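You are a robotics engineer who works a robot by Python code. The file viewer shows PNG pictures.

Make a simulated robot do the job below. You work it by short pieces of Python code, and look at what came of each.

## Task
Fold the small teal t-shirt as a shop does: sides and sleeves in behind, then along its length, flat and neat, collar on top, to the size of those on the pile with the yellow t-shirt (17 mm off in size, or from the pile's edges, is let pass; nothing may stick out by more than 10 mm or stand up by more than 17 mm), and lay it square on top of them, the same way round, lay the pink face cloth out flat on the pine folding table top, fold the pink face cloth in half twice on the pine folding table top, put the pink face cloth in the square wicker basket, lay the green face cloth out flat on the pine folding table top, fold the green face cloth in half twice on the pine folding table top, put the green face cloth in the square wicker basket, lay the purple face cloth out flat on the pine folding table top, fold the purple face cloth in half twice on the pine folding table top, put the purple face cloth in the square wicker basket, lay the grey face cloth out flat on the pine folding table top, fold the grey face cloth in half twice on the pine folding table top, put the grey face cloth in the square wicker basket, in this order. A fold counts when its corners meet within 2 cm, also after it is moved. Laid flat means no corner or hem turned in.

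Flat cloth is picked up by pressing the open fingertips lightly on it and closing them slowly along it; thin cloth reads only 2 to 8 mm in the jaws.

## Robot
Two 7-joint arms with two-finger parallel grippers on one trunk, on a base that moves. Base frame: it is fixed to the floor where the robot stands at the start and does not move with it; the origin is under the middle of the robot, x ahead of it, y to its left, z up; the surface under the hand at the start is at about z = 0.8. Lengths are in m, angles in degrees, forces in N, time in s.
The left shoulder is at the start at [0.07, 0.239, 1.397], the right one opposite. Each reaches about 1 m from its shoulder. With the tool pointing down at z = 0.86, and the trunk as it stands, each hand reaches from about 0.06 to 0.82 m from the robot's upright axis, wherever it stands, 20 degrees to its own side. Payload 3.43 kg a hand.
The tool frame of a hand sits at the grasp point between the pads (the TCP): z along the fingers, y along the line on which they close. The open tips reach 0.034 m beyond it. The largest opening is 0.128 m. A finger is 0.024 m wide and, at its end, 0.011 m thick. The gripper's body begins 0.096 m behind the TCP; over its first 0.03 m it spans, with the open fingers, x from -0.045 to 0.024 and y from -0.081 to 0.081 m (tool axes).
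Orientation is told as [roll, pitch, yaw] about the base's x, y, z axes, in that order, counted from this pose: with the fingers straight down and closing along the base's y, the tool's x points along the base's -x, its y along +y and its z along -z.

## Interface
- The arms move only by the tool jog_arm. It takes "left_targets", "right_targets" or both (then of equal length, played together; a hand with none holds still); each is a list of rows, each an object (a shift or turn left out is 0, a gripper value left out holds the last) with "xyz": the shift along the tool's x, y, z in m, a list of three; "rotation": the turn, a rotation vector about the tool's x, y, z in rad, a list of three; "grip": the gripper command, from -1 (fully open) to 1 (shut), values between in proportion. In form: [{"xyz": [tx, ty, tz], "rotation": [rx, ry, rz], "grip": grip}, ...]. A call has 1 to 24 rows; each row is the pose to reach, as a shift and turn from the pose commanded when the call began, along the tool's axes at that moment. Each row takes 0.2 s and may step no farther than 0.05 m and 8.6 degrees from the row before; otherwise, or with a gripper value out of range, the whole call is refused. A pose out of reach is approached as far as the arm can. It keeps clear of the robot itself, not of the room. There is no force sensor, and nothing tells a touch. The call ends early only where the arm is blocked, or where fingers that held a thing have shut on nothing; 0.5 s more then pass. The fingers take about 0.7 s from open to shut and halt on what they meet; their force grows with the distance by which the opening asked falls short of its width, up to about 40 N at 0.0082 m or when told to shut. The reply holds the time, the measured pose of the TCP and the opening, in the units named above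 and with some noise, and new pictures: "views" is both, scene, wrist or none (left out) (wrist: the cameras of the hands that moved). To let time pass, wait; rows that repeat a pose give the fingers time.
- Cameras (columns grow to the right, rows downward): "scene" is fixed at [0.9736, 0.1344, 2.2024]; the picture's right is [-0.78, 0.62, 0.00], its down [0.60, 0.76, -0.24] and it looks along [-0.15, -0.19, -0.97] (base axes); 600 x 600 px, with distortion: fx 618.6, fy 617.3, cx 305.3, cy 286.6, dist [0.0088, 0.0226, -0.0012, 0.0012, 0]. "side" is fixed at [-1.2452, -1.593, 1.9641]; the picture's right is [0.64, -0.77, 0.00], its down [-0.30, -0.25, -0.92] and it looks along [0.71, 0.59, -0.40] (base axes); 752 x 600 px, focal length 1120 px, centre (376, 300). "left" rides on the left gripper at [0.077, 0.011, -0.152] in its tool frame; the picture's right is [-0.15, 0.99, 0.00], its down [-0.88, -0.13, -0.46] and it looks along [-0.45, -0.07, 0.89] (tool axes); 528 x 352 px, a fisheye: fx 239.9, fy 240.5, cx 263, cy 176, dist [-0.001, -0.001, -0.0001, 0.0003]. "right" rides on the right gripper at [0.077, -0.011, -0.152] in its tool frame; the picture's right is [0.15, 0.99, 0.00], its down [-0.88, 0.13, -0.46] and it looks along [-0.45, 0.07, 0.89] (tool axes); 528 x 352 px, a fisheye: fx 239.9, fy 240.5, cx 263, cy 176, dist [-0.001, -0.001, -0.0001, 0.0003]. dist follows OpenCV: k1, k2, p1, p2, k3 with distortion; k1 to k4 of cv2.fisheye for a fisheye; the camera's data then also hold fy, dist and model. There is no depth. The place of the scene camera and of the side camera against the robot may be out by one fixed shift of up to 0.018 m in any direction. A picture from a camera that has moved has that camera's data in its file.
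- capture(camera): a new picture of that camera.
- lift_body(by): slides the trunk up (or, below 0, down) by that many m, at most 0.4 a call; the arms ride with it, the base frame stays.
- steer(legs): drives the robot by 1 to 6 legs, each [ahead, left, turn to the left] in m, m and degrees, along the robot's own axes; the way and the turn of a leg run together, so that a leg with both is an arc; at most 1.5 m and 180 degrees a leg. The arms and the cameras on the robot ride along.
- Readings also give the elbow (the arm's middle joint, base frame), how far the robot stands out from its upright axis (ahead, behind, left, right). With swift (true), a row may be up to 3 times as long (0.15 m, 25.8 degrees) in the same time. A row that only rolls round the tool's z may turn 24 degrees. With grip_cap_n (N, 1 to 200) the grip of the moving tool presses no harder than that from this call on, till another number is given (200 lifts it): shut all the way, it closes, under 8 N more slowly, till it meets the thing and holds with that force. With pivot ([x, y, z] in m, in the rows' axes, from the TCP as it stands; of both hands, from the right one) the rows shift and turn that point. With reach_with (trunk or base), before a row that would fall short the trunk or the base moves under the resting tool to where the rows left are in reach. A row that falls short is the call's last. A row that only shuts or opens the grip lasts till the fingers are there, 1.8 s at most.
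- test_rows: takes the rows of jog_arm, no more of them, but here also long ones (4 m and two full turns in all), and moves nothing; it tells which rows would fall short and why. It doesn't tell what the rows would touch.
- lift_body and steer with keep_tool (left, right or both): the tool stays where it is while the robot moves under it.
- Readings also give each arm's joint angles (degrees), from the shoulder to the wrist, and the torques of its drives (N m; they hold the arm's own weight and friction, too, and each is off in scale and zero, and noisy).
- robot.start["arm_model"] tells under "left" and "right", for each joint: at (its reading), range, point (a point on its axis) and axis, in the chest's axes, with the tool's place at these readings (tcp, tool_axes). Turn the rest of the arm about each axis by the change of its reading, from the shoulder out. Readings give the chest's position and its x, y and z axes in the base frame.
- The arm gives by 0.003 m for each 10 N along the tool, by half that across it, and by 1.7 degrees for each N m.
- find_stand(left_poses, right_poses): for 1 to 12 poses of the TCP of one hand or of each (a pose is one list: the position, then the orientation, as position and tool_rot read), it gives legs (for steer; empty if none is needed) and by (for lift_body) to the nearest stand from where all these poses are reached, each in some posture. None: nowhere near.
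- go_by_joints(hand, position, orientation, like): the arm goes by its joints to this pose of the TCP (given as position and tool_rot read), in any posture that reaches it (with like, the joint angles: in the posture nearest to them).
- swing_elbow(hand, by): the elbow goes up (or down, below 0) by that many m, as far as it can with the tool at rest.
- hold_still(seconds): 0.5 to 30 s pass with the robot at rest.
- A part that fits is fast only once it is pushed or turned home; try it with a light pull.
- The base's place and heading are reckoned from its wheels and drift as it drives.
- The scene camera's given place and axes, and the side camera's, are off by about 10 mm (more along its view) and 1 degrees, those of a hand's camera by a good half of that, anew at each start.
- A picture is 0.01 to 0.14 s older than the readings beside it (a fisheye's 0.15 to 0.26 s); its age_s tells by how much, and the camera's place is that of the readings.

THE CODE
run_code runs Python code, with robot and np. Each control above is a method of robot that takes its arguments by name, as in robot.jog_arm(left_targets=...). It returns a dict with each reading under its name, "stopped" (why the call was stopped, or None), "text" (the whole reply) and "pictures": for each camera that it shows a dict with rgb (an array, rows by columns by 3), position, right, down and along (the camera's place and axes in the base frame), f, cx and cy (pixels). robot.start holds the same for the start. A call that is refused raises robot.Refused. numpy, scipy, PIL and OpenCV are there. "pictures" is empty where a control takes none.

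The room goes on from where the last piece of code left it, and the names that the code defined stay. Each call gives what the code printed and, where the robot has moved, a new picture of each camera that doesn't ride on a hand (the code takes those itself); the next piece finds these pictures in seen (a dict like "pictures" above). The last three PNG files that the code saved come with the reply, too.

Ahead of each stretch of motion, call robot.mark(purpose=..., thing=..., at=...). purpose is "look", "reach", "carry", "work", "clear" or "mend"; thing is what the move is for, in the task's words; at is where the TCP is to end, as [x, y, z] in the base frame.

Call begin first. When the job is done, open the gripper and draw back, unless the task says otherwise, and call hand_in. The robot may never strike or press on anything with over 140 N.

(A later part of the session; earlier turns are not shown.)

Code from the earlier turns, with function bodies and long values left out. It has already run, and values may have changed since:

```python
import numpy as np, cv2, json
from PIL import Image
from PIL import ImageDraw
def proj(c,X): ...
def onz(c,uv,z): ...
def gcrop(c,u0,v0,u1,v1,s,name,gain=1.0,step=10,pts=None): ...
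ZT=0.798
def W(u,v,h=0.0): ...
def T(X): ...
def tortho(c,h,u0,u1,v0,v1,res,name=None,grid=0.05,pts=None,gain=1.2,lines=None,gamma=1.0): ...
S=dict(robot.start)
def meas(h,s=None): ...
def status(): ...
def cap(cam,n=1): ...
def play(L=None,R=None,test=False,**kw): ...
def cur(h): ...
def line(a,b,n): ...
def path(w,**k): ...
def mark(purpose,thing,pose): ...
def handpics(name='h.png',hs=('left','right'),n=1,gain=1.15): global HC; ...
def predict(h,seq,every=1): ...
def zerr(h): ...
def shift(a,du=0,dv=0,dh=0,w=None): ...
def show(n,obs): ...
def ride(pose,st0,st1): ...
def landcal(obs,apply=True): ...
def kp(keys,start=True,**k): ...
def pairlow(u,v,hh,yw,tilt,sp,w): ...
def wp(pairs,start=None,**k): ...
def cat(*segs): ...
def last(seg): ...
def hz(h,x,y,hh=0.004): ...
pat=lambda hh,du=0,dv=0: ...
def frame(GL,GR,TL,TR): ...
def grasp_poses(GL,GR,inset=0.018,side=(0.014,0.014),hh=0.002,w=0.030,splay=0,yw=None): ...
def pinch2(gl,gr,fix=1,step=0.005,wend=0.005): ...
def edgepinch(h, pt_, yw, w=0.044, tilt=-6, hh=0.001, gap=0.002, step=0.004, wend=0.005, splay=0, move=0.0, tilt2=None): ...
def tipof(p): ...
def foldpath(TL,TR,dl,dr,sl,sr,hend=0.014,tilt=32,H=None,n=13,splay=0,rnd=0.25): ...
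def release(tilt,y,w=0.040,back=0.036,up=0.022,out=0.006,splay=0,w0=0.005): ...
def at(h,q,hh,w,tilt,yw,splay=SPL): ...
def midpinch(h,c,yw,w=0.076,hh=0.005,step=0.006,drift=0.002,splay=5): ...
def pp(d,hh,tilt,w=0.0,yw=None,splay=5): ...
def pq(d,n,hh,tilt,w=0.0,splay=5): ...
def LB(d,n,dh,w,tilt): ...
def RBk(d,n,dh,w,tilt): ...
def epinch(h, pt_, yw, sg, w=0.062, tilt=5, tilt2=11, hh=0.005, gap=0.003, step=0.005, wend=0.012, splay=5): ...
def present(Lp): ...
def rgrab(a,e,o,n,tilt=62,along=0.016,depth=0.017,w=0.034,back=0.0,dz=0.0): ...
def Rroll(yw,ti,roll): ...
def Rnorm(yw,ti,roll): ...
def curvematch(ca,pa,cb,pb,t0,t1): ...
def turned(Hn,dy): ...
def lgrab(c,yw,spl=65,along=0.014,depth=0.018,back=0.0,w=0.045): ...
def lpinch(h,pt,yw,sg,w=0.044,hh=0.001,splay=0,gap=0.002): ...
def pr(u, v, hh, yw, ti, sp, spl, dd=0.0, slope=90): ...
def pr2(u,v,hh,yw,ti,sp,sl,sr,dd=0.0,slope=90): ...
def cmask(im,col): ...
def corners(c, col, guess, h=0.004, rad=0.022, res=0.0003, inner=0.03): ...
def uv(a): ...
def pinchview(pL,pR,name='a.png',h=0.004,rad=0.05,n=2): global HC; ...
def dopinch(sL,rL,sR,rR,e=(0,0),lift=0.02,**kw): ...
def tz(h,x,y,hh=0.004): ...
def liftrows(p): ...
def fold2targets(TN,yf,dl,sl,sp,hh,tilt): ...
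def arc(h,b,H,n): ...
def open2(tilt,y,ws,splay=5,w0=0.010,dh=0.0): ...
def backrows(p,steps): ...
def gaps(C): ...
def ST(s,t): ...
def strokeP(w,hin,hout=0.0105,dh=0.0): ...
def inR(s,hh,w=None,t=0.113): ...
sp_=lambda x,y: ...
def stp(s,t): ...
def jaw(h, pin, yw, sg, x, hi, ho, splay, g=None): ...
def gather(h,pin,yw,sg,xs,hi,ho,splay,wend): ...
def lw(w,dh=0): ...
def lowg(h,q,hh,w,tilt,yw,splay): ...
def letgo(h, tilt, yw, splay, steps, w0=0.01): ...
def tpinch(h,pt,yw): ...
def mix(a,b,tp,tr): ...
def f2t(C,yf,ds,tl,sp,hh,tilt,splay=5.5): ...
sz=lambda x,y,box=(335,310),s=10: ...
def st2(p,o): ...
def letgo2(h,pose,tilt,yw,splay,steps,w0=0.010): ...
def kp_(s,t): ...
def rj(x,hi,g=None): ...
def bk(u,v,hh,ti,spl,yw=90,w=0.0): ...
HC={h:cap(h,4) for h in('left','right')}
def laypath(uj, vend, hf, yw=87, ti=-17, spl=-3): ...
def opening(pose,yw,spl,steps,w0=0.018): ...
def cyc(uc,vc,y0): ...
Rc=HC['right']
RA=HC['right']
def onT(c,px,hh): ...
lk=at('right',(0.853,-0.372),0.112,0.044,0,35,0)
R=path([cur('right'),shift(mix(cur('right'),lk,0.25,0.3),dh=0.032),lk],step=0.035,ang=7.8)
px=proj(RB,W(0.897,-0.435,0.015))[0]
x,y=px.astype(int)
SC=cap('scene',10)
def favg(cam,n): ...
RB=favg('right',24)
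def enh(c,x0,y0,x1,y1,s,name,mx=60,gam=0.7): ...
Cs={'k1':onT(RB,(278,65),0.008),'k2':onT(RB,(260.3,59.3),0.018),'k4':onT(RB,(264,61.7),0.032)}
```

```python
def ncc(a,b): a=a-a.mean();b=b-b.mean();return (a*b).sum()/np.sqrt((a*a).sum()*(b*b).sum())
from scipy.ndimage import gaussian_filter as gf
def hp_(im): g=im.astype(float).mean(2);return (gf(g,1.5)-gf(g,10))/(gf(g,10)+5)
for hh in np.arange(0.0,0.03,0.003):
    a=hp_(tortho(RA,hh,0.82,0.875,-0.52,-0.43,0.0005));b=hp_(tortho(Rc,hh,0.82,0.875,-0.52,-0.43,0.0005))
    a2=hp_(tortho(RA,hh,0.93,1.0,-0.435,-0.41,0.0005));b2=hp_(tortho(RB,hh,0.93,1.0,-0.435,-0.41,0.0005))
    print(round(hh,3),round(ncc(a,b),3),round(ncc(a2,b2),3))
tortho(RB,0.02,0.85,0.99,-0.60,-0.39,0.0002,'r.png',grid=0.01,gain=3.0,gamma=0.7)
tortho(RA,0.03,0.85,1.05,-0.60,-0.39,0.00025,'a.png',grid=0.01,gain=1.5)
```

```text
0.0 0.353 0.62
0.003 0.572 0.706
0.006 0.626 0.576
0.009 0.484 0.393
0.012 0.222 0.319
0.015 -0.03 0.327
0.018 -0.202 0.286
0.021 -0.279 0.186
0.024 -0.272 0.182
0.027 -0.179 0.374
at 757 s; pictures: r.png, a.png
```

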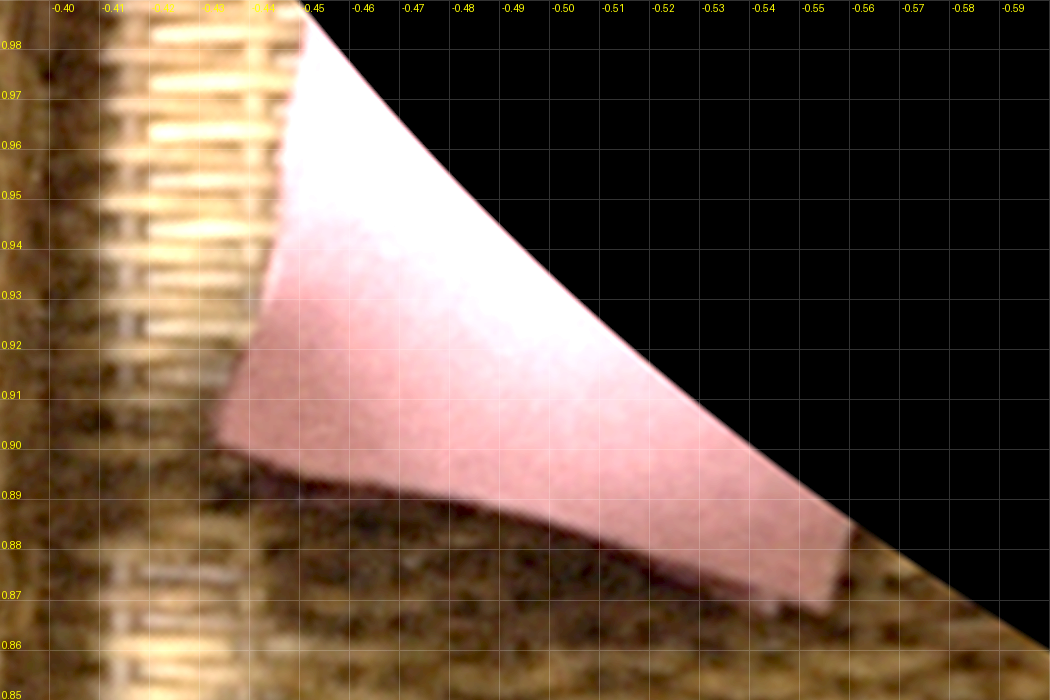

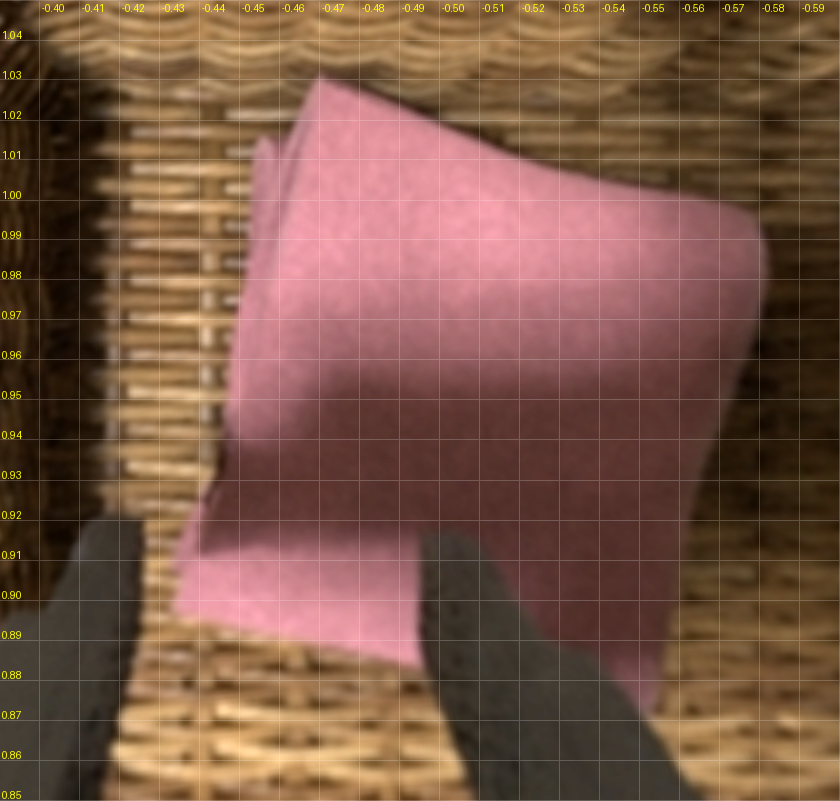

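```python
pp=np.array([0.909,-0.438])
dn=[at('right',pp+np.array([0.002,-0.001]),0.065,0,0,35,0),at('right',pp+np.array([0.002,-0.001]),0.040,0,0,35,0)]
R=path([cur('right'),at('right',(0.885,-0.425),0.122,0.012,0,35,0)]+dn,step=0.026)
R+=[at('right',pp+np.array([0.0,0.0]),0.028,0,0,35,0),at('right',pp+np.array([-0.002,0.001]),0.019,0,0,35,0),at('right',pp+np.array([-0.004,0.001]),0.0145,0,0,35,0)]
R+=[R[-1]]*3
print([tipof(p).round(3) for p in R]);predict('right',R)
mark('work','pink face cloth',R[-1]);r=play(None,R);print('zerr',zerr('right'),S['right_width'])
R=path([cur('right'),shift(cur('right'),dh=0.06),at('right',(0.885,-0.425),0.125,0.03,0,35,0),lk],step=0.028)
mark('clear','pink face cloth',lk);r=play(None,R)
RB=favg('right',20);enh(RB,248,35,298,85,14,'r.png')
```

```text
[array([ 0.859, -0.382,  0.114]), array([ 0.871, -0.402,  0.117]), array([ 0.885, -0.421,  0.113]), array([ 0.897, -0.431,  0.096]), array([ 0.906, -0.436,  0.075]), array([ 0.911, -0.439,  0.052]), array([ 0.911, -0.439,  0.04 ]), array([ 0.909, -0.438,  0.028]), array([ 0.907, -0.437,  0.019]), array([ 0.905, -0.437,  0.014]), array([ 0.905, -0.437,  0.014]), array([ 0.905, -0.437,  0.014]), array([ 0.905, -0.437,  0.014])]
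right elbow v range -0.55 -0.5 h min 0.51 end [ 0.66 -0.5   0.51] q [70, 65, -115, 68, 99, -47, -104] res 0.0002
zerr 0.005599999999999938 0.0
at 762 s; pictures: scene, side, r.png
```

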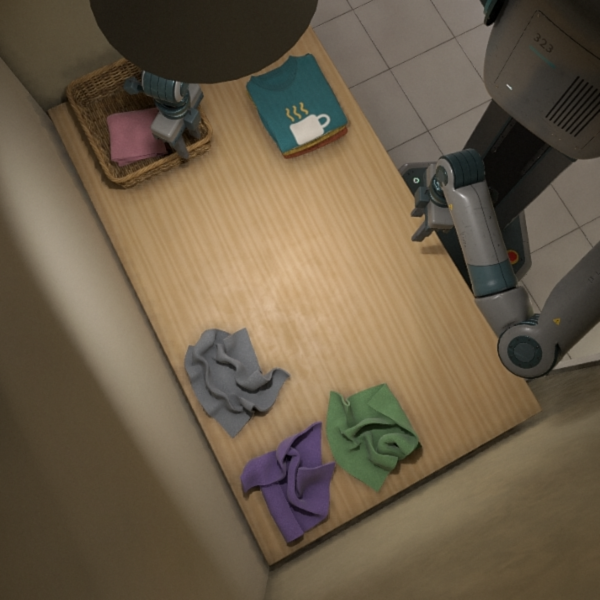

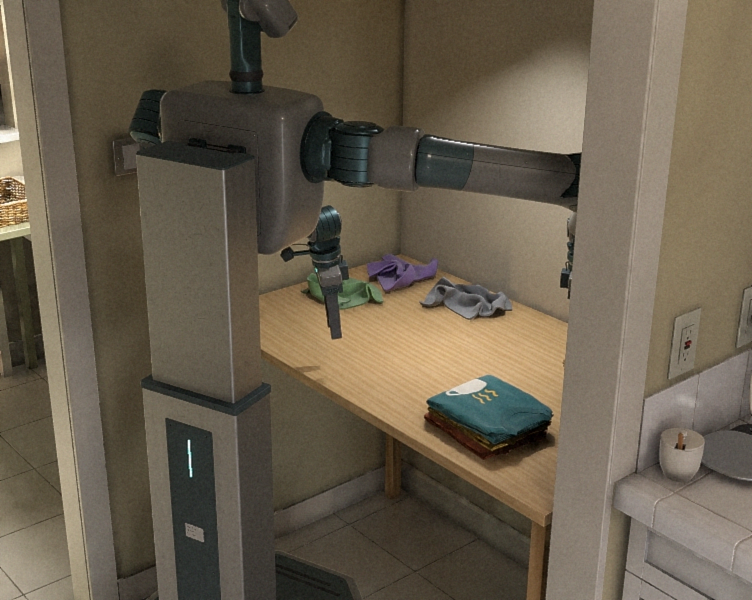

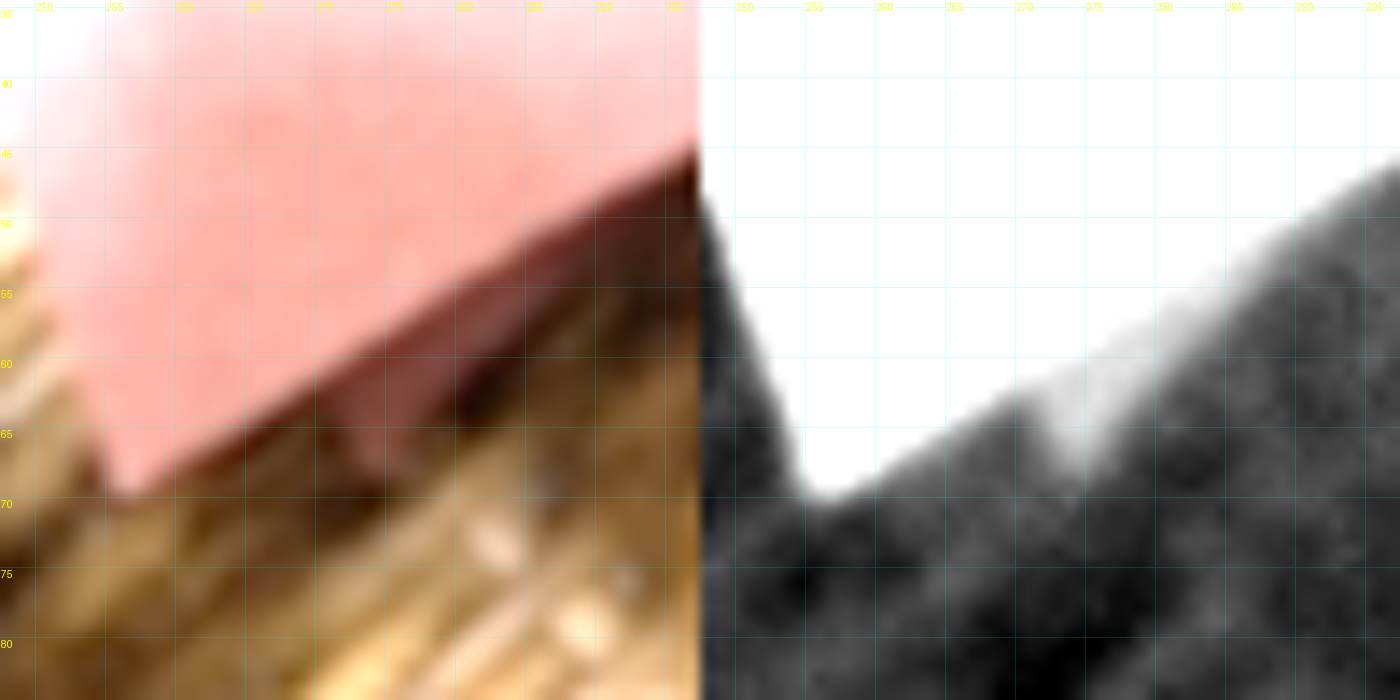

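```python
Cs={'k1':onT(RB,(274.5,69),0.008),'k4':onT(RB,(256,70.5),0.026)}
print({k:v.round(4).tolist() for k,v in Cs.items()});gaps(Cs)
enh(RB,238,40,288,80,14,'r.png',mx=130,gam=1.0)
tortho(RB,0.02,0.85,0.99,-0.60,-0.39,0.0002,'a.png',grid=0.01,gain=3.0,gamma=0.7)
SC=favg('scene',12);enh(SC,140,135,180,170,17,'s.png',mx=110,gam=0.6)
```

```text
{'k1': [0.8877, -0.4345, 0.008], 'k4': [0.9016, -0.4195, 0.026]}
k1 k4 xy 20.4 3d 27.2 |
at 762 s; pictures: r.png, a.png, s.png
```

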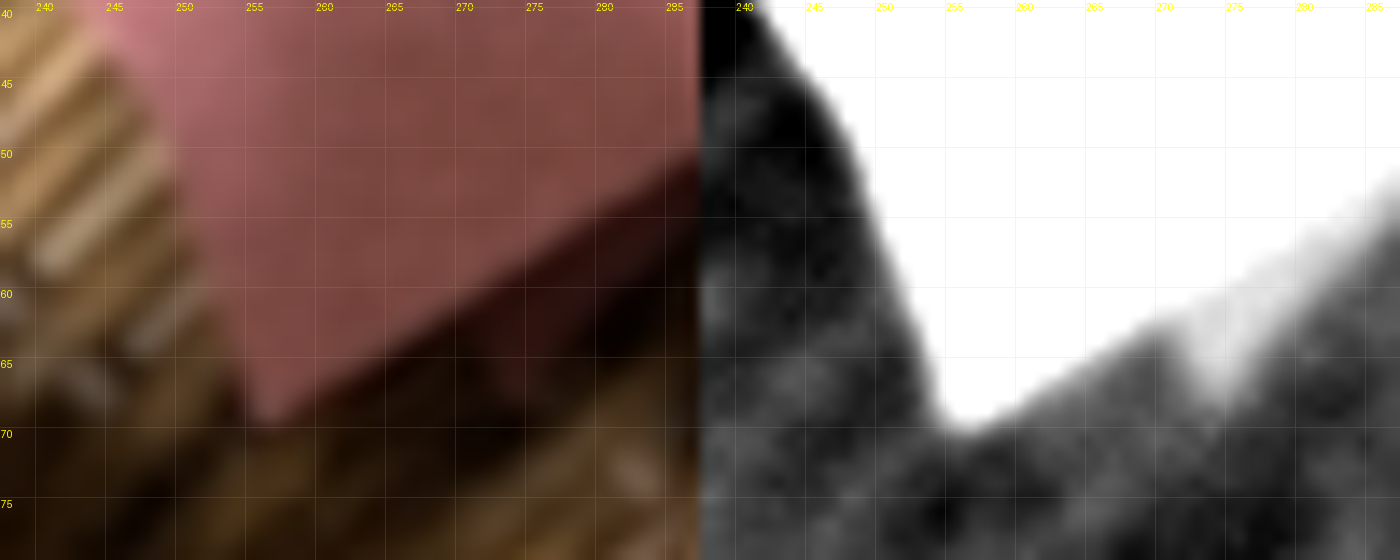

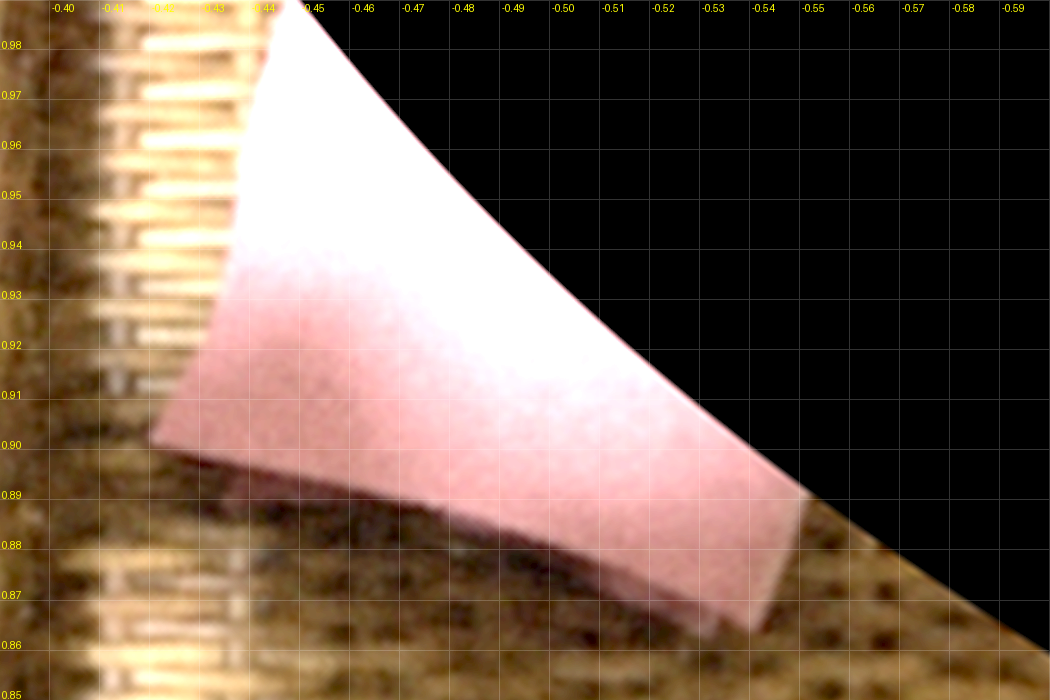

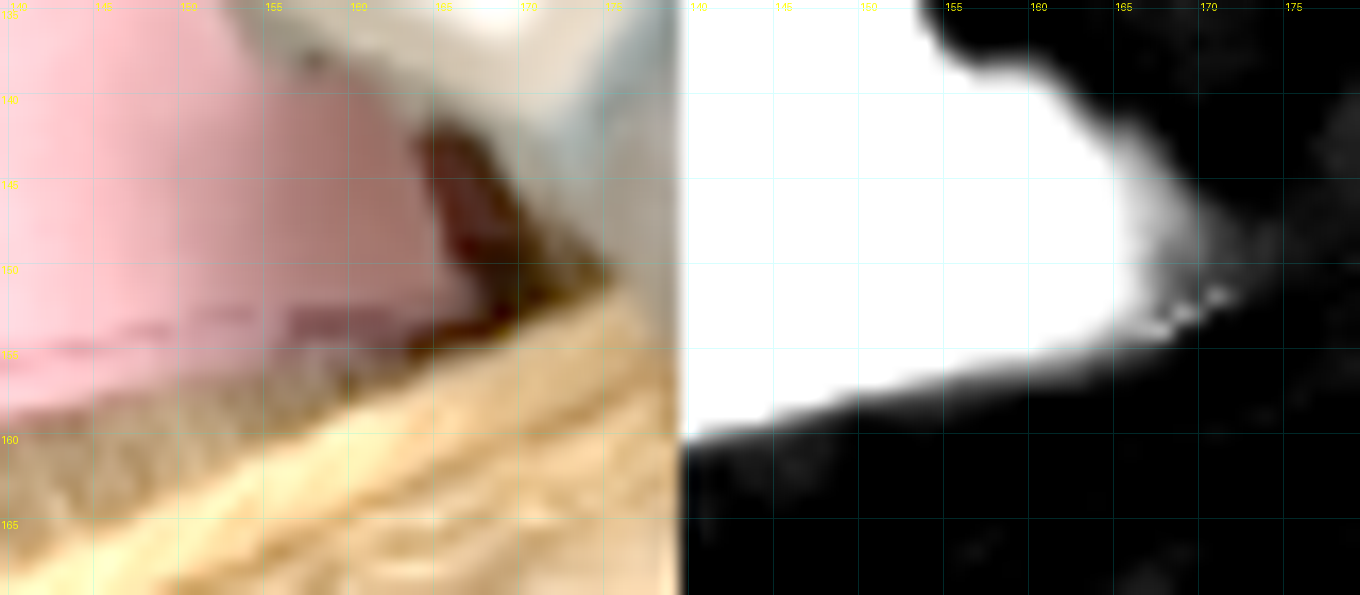

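```python
YQ=68;EQ=uv(YQ);TQ=uv(YQ-90)
corner=np.array([0.9016,-0.4195]);pin=corner+TQ*0.011-EQ*0.036
hov=jaw('right',pin,YQ,+1,0.042,0.066,0.066,-2)
print(pin,T(hov[0]+hov[1]@np.array([0,-0.032,0.034])))
R=path([cur('right'),shift(mix(cur('right'),hov,0.8,0.8),dh=0.05),hov],step=0.03,ang=7.5);print([tipof(p).round(3) for p in R])
mark('mend','pink face cloth',hov);r=play(None,R)
RA=favg('right',12);print(T(RA['position']));handpics(hs=('right',),n=2,gain=1.5)
px=proj(RA,W(*corner,0.025))[0];print(px);x,y=px.astype(int);enh(RA,x-22,y-45,x+28,y+15,14,'r.png',mx=170,gam=0.8)
```

```text
[ 0.89831319 -0.45699929] [ 0.91816733 -0.40785855  0.066     ]
[array([ 0.858, -0.378,  0.114]), array([ 0.868, -0.391,  0.117]), array([ 0.879, -0.404,  0.119]), array([ 0.889, -0.417,  0.118]), array([ 0.899, -0.429,  0.103]), array([ 0.904, -0.435,  0.078]), array([ 0.906, -0.438,  0.066])]
[ 0.97404407 -0.45824052  0.24324183]
[239.16325365 154.35471908]
at 764 s; pictures: scene, side, h.png, r.png
```

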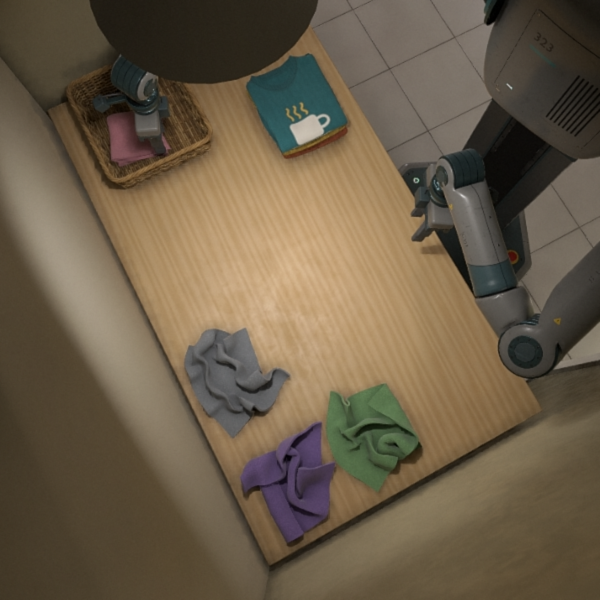

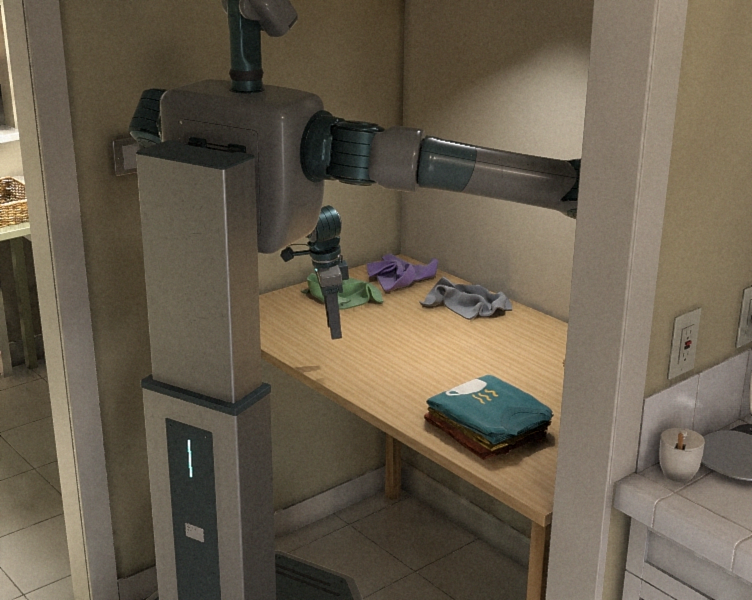

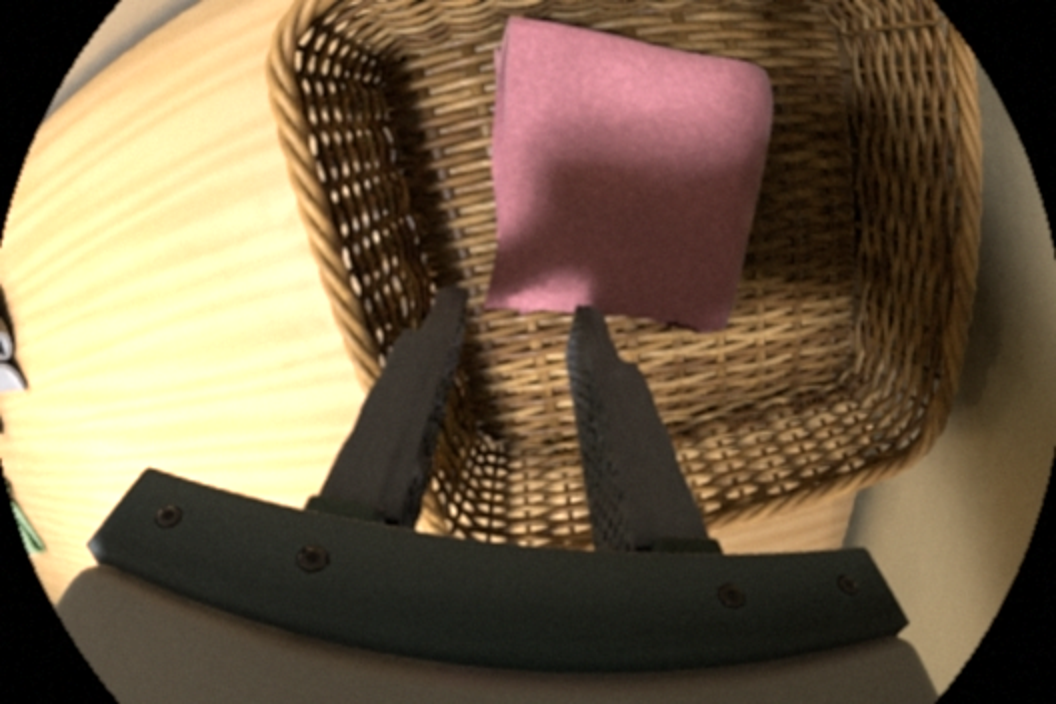

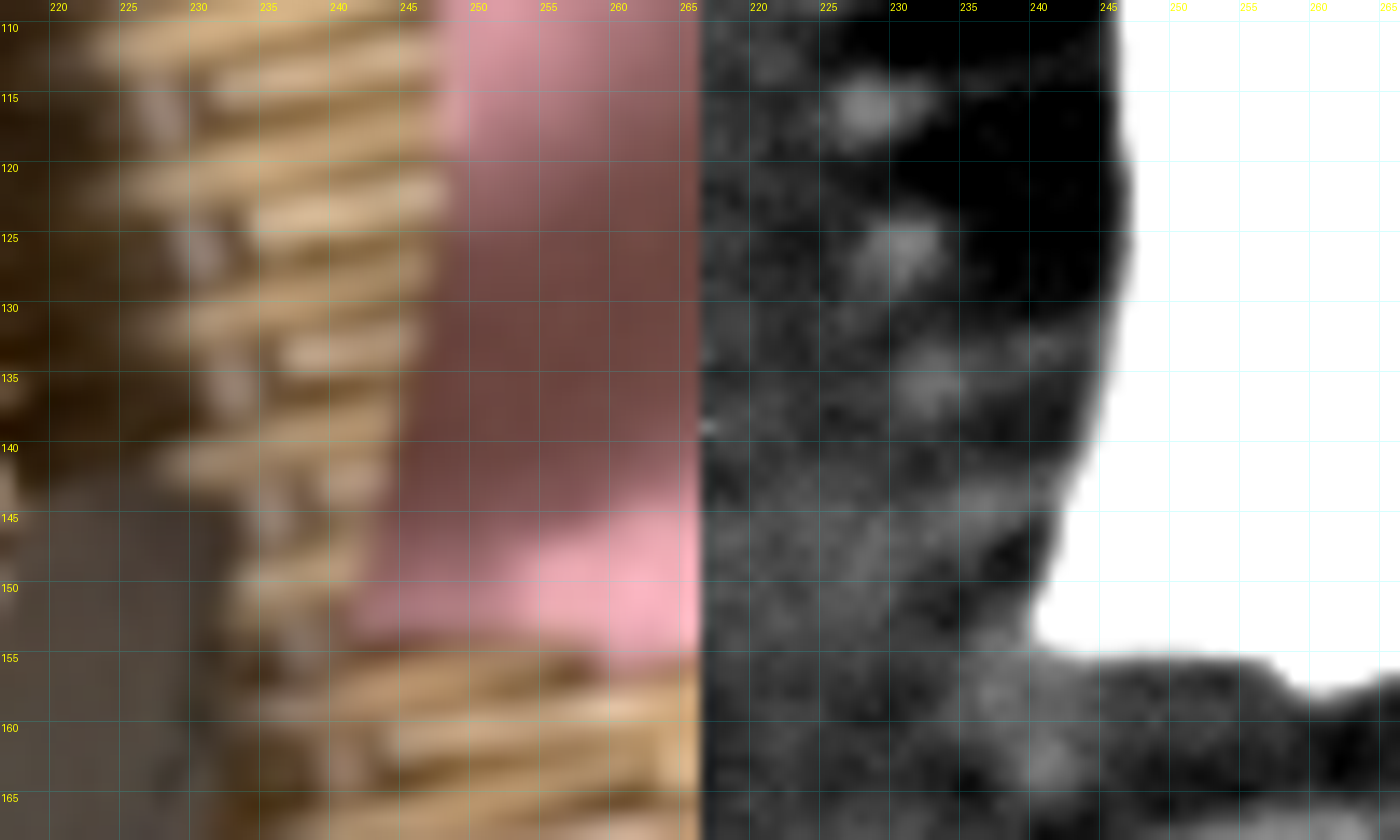

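```python
import inspect
status()
```

```text
left tcp [0.4934 0.0406 0.1333] err [0.3 0.8 0. ] ori [-30.5   0.3  -7.4] w 0.0473 elbow [0.5  0.37 0.33] q [52, 7, -102, 128, 42, -102, 70]
right tcp [ 0.9051 -0.4372  0.1003] err [ 0.1 -0.1  0.3] ori [158.   -0.7  -1.9] w 0.0412 elbow [ 0.64 -0.52  0.55] q [78, 70, -117, 78, 92, -50, -130]
t 764.3 stopped None chest z 1.3967
at 764 s; pictures: none, as the robot has not moved
```

```python
cR=favg('right',8)
Image.fromarray(np.clip((cR['f32']/255)**0.6*255,0,255).astype(np.uint8)).resize((1056,704),Image.BICUBIC).save('r.png')
enh(cR,215,120,300,190,8,'e.png')
cS=favg('scene',6)
Image.fromarray(np.clip(cS['f32'],0,255).astype(np.uint8)).resize((1200,1200),Image.BICUBIC).save('s.png')
```

```text
at 764 s; pictures: r.png, e.png, s.png
```

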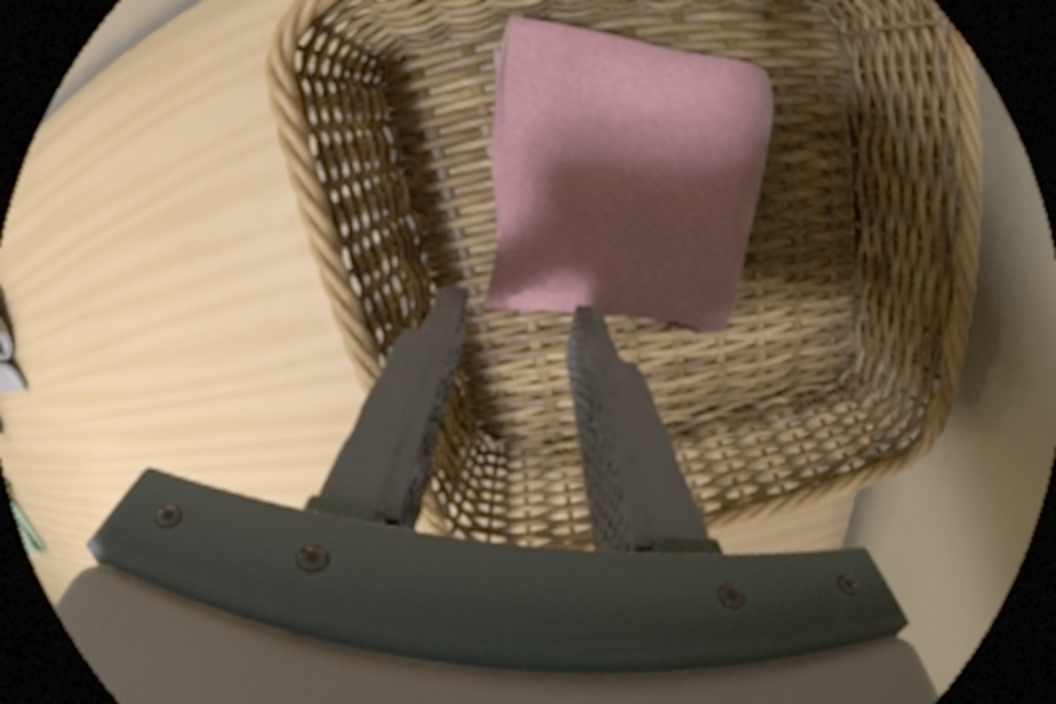

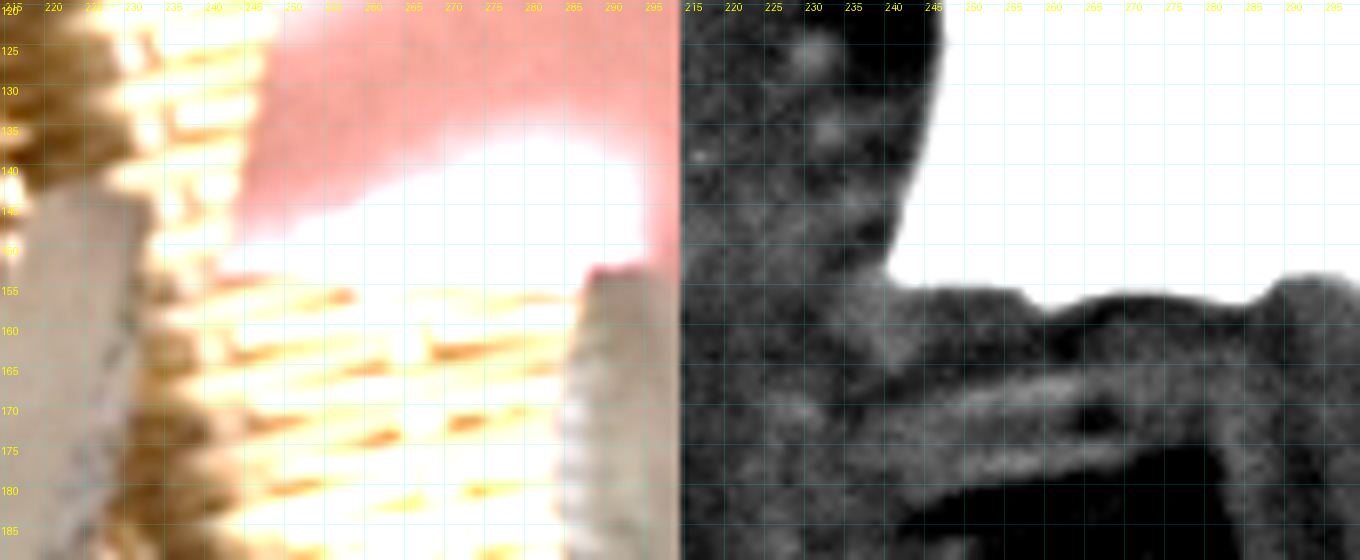

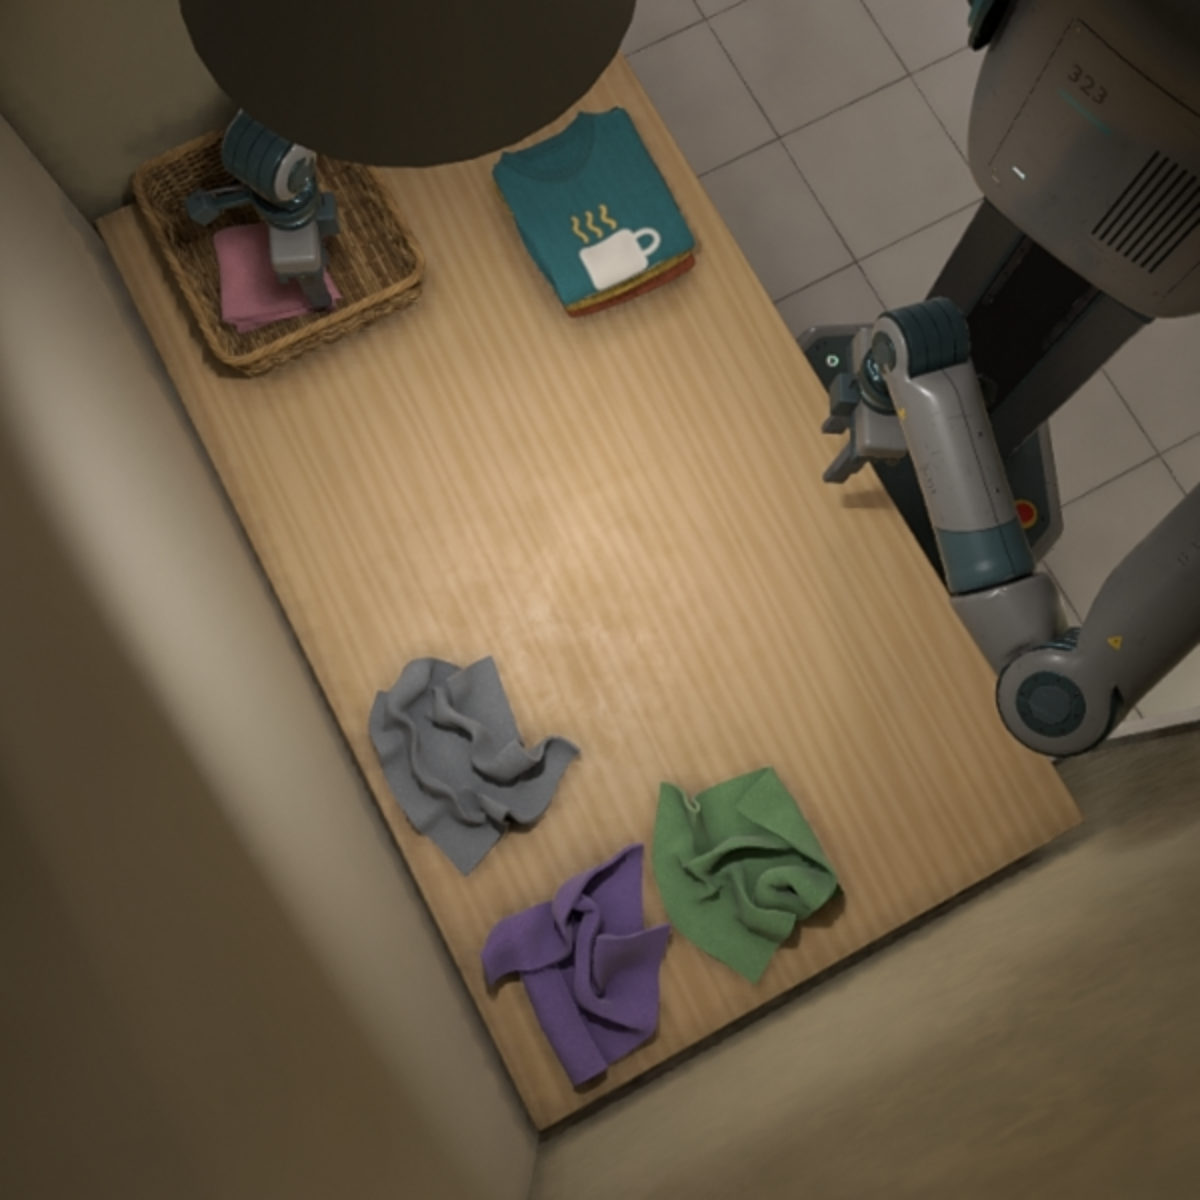

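```python
p,R=meas('right')
def toolplane(c,px,x=0.012):
    X0=onz(c,px,ZT+0.0)[0];X1=onz(c,px,ZT+0.1)[0]
    a=R.T@(X0-p);b=R.T@(X1-p);t=(x-a[0])/(b[0]-a[0]);return a+(b-a)*t
for px in [(440,290),(466,290),(420,328),(403,331),(370,400),(320,495),(410,520),(577,308),(597,308),(620,362),(635,364),(670,450),(705,538),(600,548)]:
    print(px,toolplane(cR,(px[0]/2-0.25,px[1]/2-0.25)).round(4))
print(pin,YQ,corner)
for px in [(297,45),(303,120),(325,220),(350,300),(385,360)]: print('rim in',onT(cR,(px[0]/2,px[1]/2),0.085).round(4))
```

```text
(440, 290) [ 0.012  -0.0287  0.0293]
(466, 290) [ 0.012  -0.0191  0.0331]
(420, 328) [ 0.012  -0.0294 -0.0058]
(403, 331) [ 0.012  -0.034  -0.0095]
(370, 400) [ 0.012  -0.0334 -0.0483]
(320, 495) [ 0.012  -0.0344 -0.0811]
(410, 520) [ 0.012  -0.0168 -0.0831]
(577, 308) [0.012  0.0241 0.0311]
(597, 308) [0.012  0.0326 0.0346]
(620, 362) [ 0.012   0.0338 -0.01  ]
(635, 364) [ 0.012   0.0389 -0.0099]
(670, 450) [ 0.012   0.0389 -0.0531]
(705, 538) [ 0.012   0.0394 -0.0814]
(600, 548) [ 0.012   0.0172 -0.0849]
[ 0.89831319 -0.45699929] 68 [ 0.9016 -0.4195]
rim in [ 1.0301 -0.3933  0.085 ]
rim in [ 1.0031 -0.3887  0.085 ]
rim in [ 0.9667 -0.386   0.085 ]
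rim in [ 0.9362 -0.3852  0.085 ]
rim in [ 0.9103 -0.3901  0.085 ]
at 764 s; pictures: none, as the robot has not moved
```

```python
a=jaw('right',pin,YQ,1,0.042,0.050,0.053,0)
b=jaw('right',pin,YQ,1,0.042,0.0185,0.0215,0)
pin2=pin+np.array([-0.004,-0.026])
c_=jaw('right',pin+0.6*(pin2-pin),YQ,1,0.042,0.0183,0.0195,0)
d_=jaw('right',pin2,YQ,1,0.042,0.0183,0.0165,0)
seq=path([cur('right'),a,b],step=0.012)+line(b,c_,3)+line(c_,d_,2)
predict('right',seq)
mark('mend','pink face cloth',d_)
r=play(None,seq)
status();print('zerr',zerr('right'))
cR=favg('right',8)
Image.fromarray(np.clip((cR['f32']/255)**0.6*255,0,255).astype(np.uint8)).resize((1056,704),Image.BICUBIC).save('r.png')
enh(cR,215,115,310,180,7,'e.png',mx=120)
```

```text
right elbow v range -0.52 -0.5 h min 0.52 end [ 0.66 -0.5   0.52] q [71, 65, -117, 66, 100, -48, -138] res 0.0001
left tcp [0.4933 0.041  0.1332] err [ 0.2  1.2 -0.1] ori [-30.5   0.3  -7.4] w 0.0473 elbow [0.5  0.37 0.33] q [52, 7, -102, 127, 42, -102, 70]
right tcp [ 0.9052 -0.4594  0.0557] err [2.5 2.8 4.3] ori [157.9  -2.6   0.5] w 0.0409 elbow [ 0.66 -0.5   0.52] q [71, 66, -116, 68, 97, -48, -136]
t 766.7 stopped None chest z 1.3967
zerr 0.004331238840754259
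at 767 s; pictures: scene, side, r.png, e.png
```

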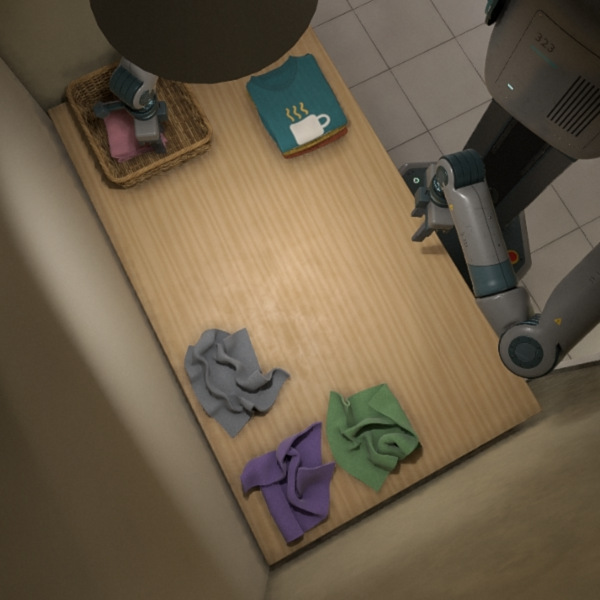

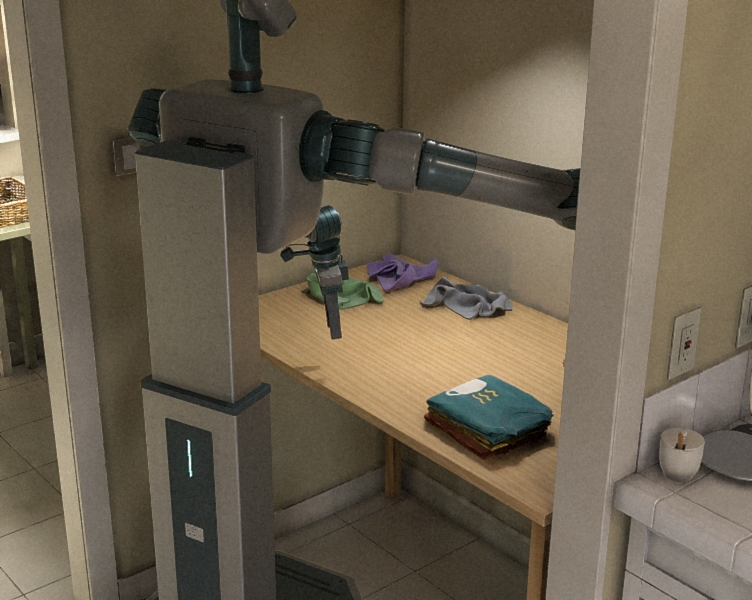

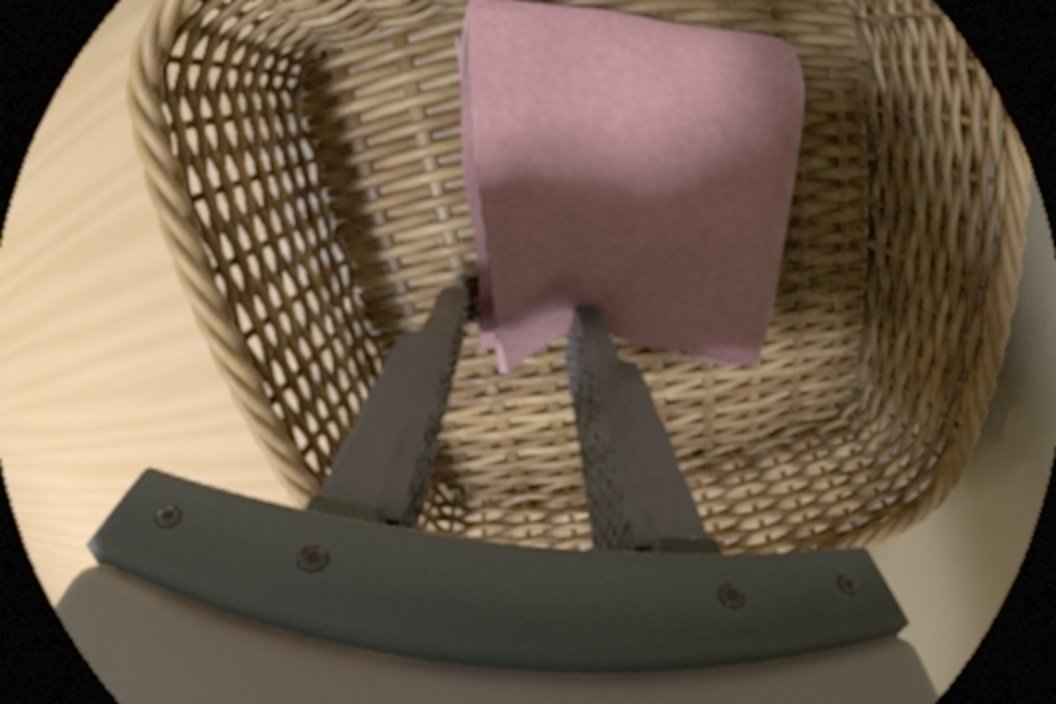

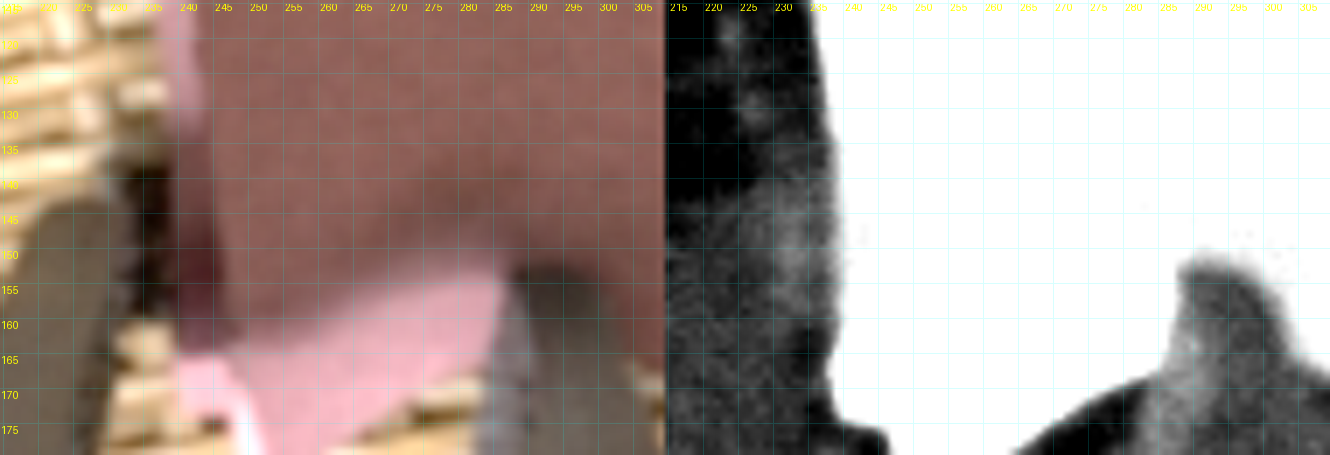

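```python
cS2=favg('scene',6)
A=np.clip(cS['f32'][50:200,55:225],0,255).astype(np.uint8);B=np.clip(cS2['f32'][50:200,55:225],0,255).astype(np.uint8)
Image.fromarray(np.clip(np.hstack([A,B])*1.5,0,255).astype(np.uint8)).resize((340*4,150*4),Image.BICUBIC).save('s.png')
def reg(A,B,box):
    x0,y0,x1,y1=box;a=A[y0:y1,x0:x1].mean(2).astype(np.float32);b=B[y0:y1,x0:x1].mean(2).astype(np.float32)
    M=np.eye(2,3,dtype=np.float32)
    cc,M=cv2.findTransformECC(a,b,M,cv2.MOTION_TRANSLATION,(3,200,1e-6),None,1);return cc,M[:,2]
for box in [(108,168,140,192),(180,110,215,150),(62,75,90,110)]: print(box,reg(cS['f32'],cS2['f32'],box))
a=cR['f32'][120:200,215:320];im=np.clip((a/200)**0.7*255,0,255).astype(np.uint8)
c2=dict(cR);c2['rgb']=np.clip((cR['f32']/200)**0.7*255,0,255).astype(np.uint8);gcrop(c2,215,120,320,200,10,'e.png',1.0,5)
p,R=meas('right');print('inner',T(p+R@np.array([0,0.0205,0.034])).round(4),'outer',T(p+R@np.array([0,-0.0205,0.034])).round(4))
```

```text
(108, 168, 140, 192) (0.9944931619254054, array([-0.00567312, -0.01035897], dtype=float32))
(180, 110, 215, 150) (0.9992365656132587, array([ 0.01609989, -0.00451123], dtype=float32))
(62, 75, 90, 110) (0.9780425093953886, array([ 0.00743046, -0.0365582 ], dtype=float32))
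inner [ 0.8972 -0.4799  0.0227] outer [ 0.9126 -0.4419  0.0208]
at 767 s; pictures: s.png, e.png
```

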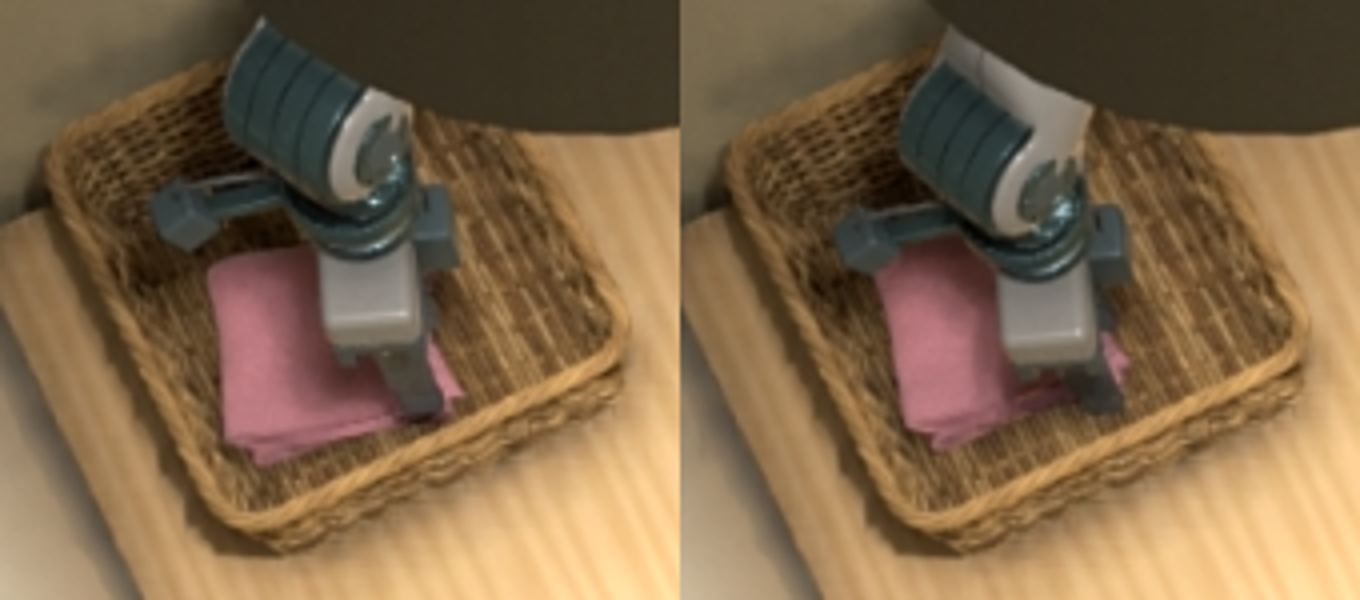

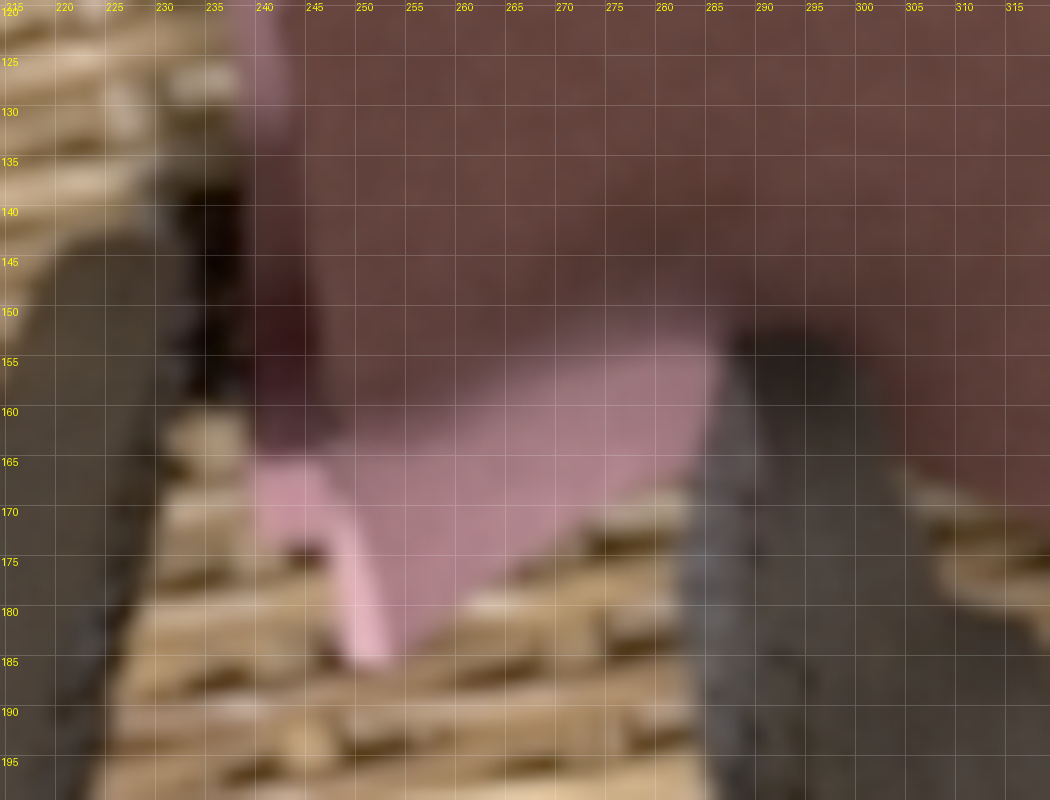

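```python
for hh in (0.012,0.017,0.022): print('k2',hh,onT(cR,(239,174),hh).round(4),'edge',onT(cR,(238.5,150),hh).round(4),onT(cR,(237,120),hh).round(4))
for hh in (0.03,0.04,0.05): print('k4',hh,onT(cR,(252.5,186),hh).round(4),'k3',onT(cR,(248,185),hh).round(4))
print('k1 pred px',proj(cR,W(0.8866,-0.4574,0.010)))
print('loop near',onT(cR,(379,181),0.02).round(4),'far',onT(cR,(400,25),0.025).round(4),'free far',onT(cR,(229,20),0.015).round(4))
c3=dict(cS2);c3['rgb']=np.clip((cS2['f32']/200)**0.8*255,0,255).astype(np.uint8)
gcrop(c3,140,120,185,165,22,'s.png',1.0,5,pts=[proj(cS2,W(0.8866+0.006,-0.4574+0.007,0.010))[0]])
```

```text
k2 0.012 [ 0.8931 -0.4439  0.012 ] edge [ 0.9143 -0.4494  0.012 ] [ 0.939  -0.4548  0.012 ]
k2 0.017 [ 0.8954 -0.4448  0.017 ] edge [ 0.9161 -0.4501  0.017 ] [ 0.9401 -0.4553  0.017 ]
k2 0.022 [ 0.8978 -0.4456  0.022 ] edge [ 0.9179 -0.4508  0.022 ] [ 0.9412 -0.4559  0.022 ]
k4 0.03 [ 0.8886 -0.4546  0.03  ] k3 [ 0.8904 -0.4513  0.03  ]
k4 0.04 [ 0.8941 -0.4558  0.04  ] k3 [ 0.8958 -0.4528  0.04  ]
k4 0.05 [ 0.8996 -0.4571  0.05  ] k3 [ 0.9012 -0.4543  0.05  ]
k1 pred px [[255.98795832 175.93435298]]
loop near [ 0.8578 -0.568   0.02  ] far [ 0.9938 -0.5968  0.025 ] free far [ 1.0154 -0.4682  0.015 ]
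at 767 s; pictures: s.png
```

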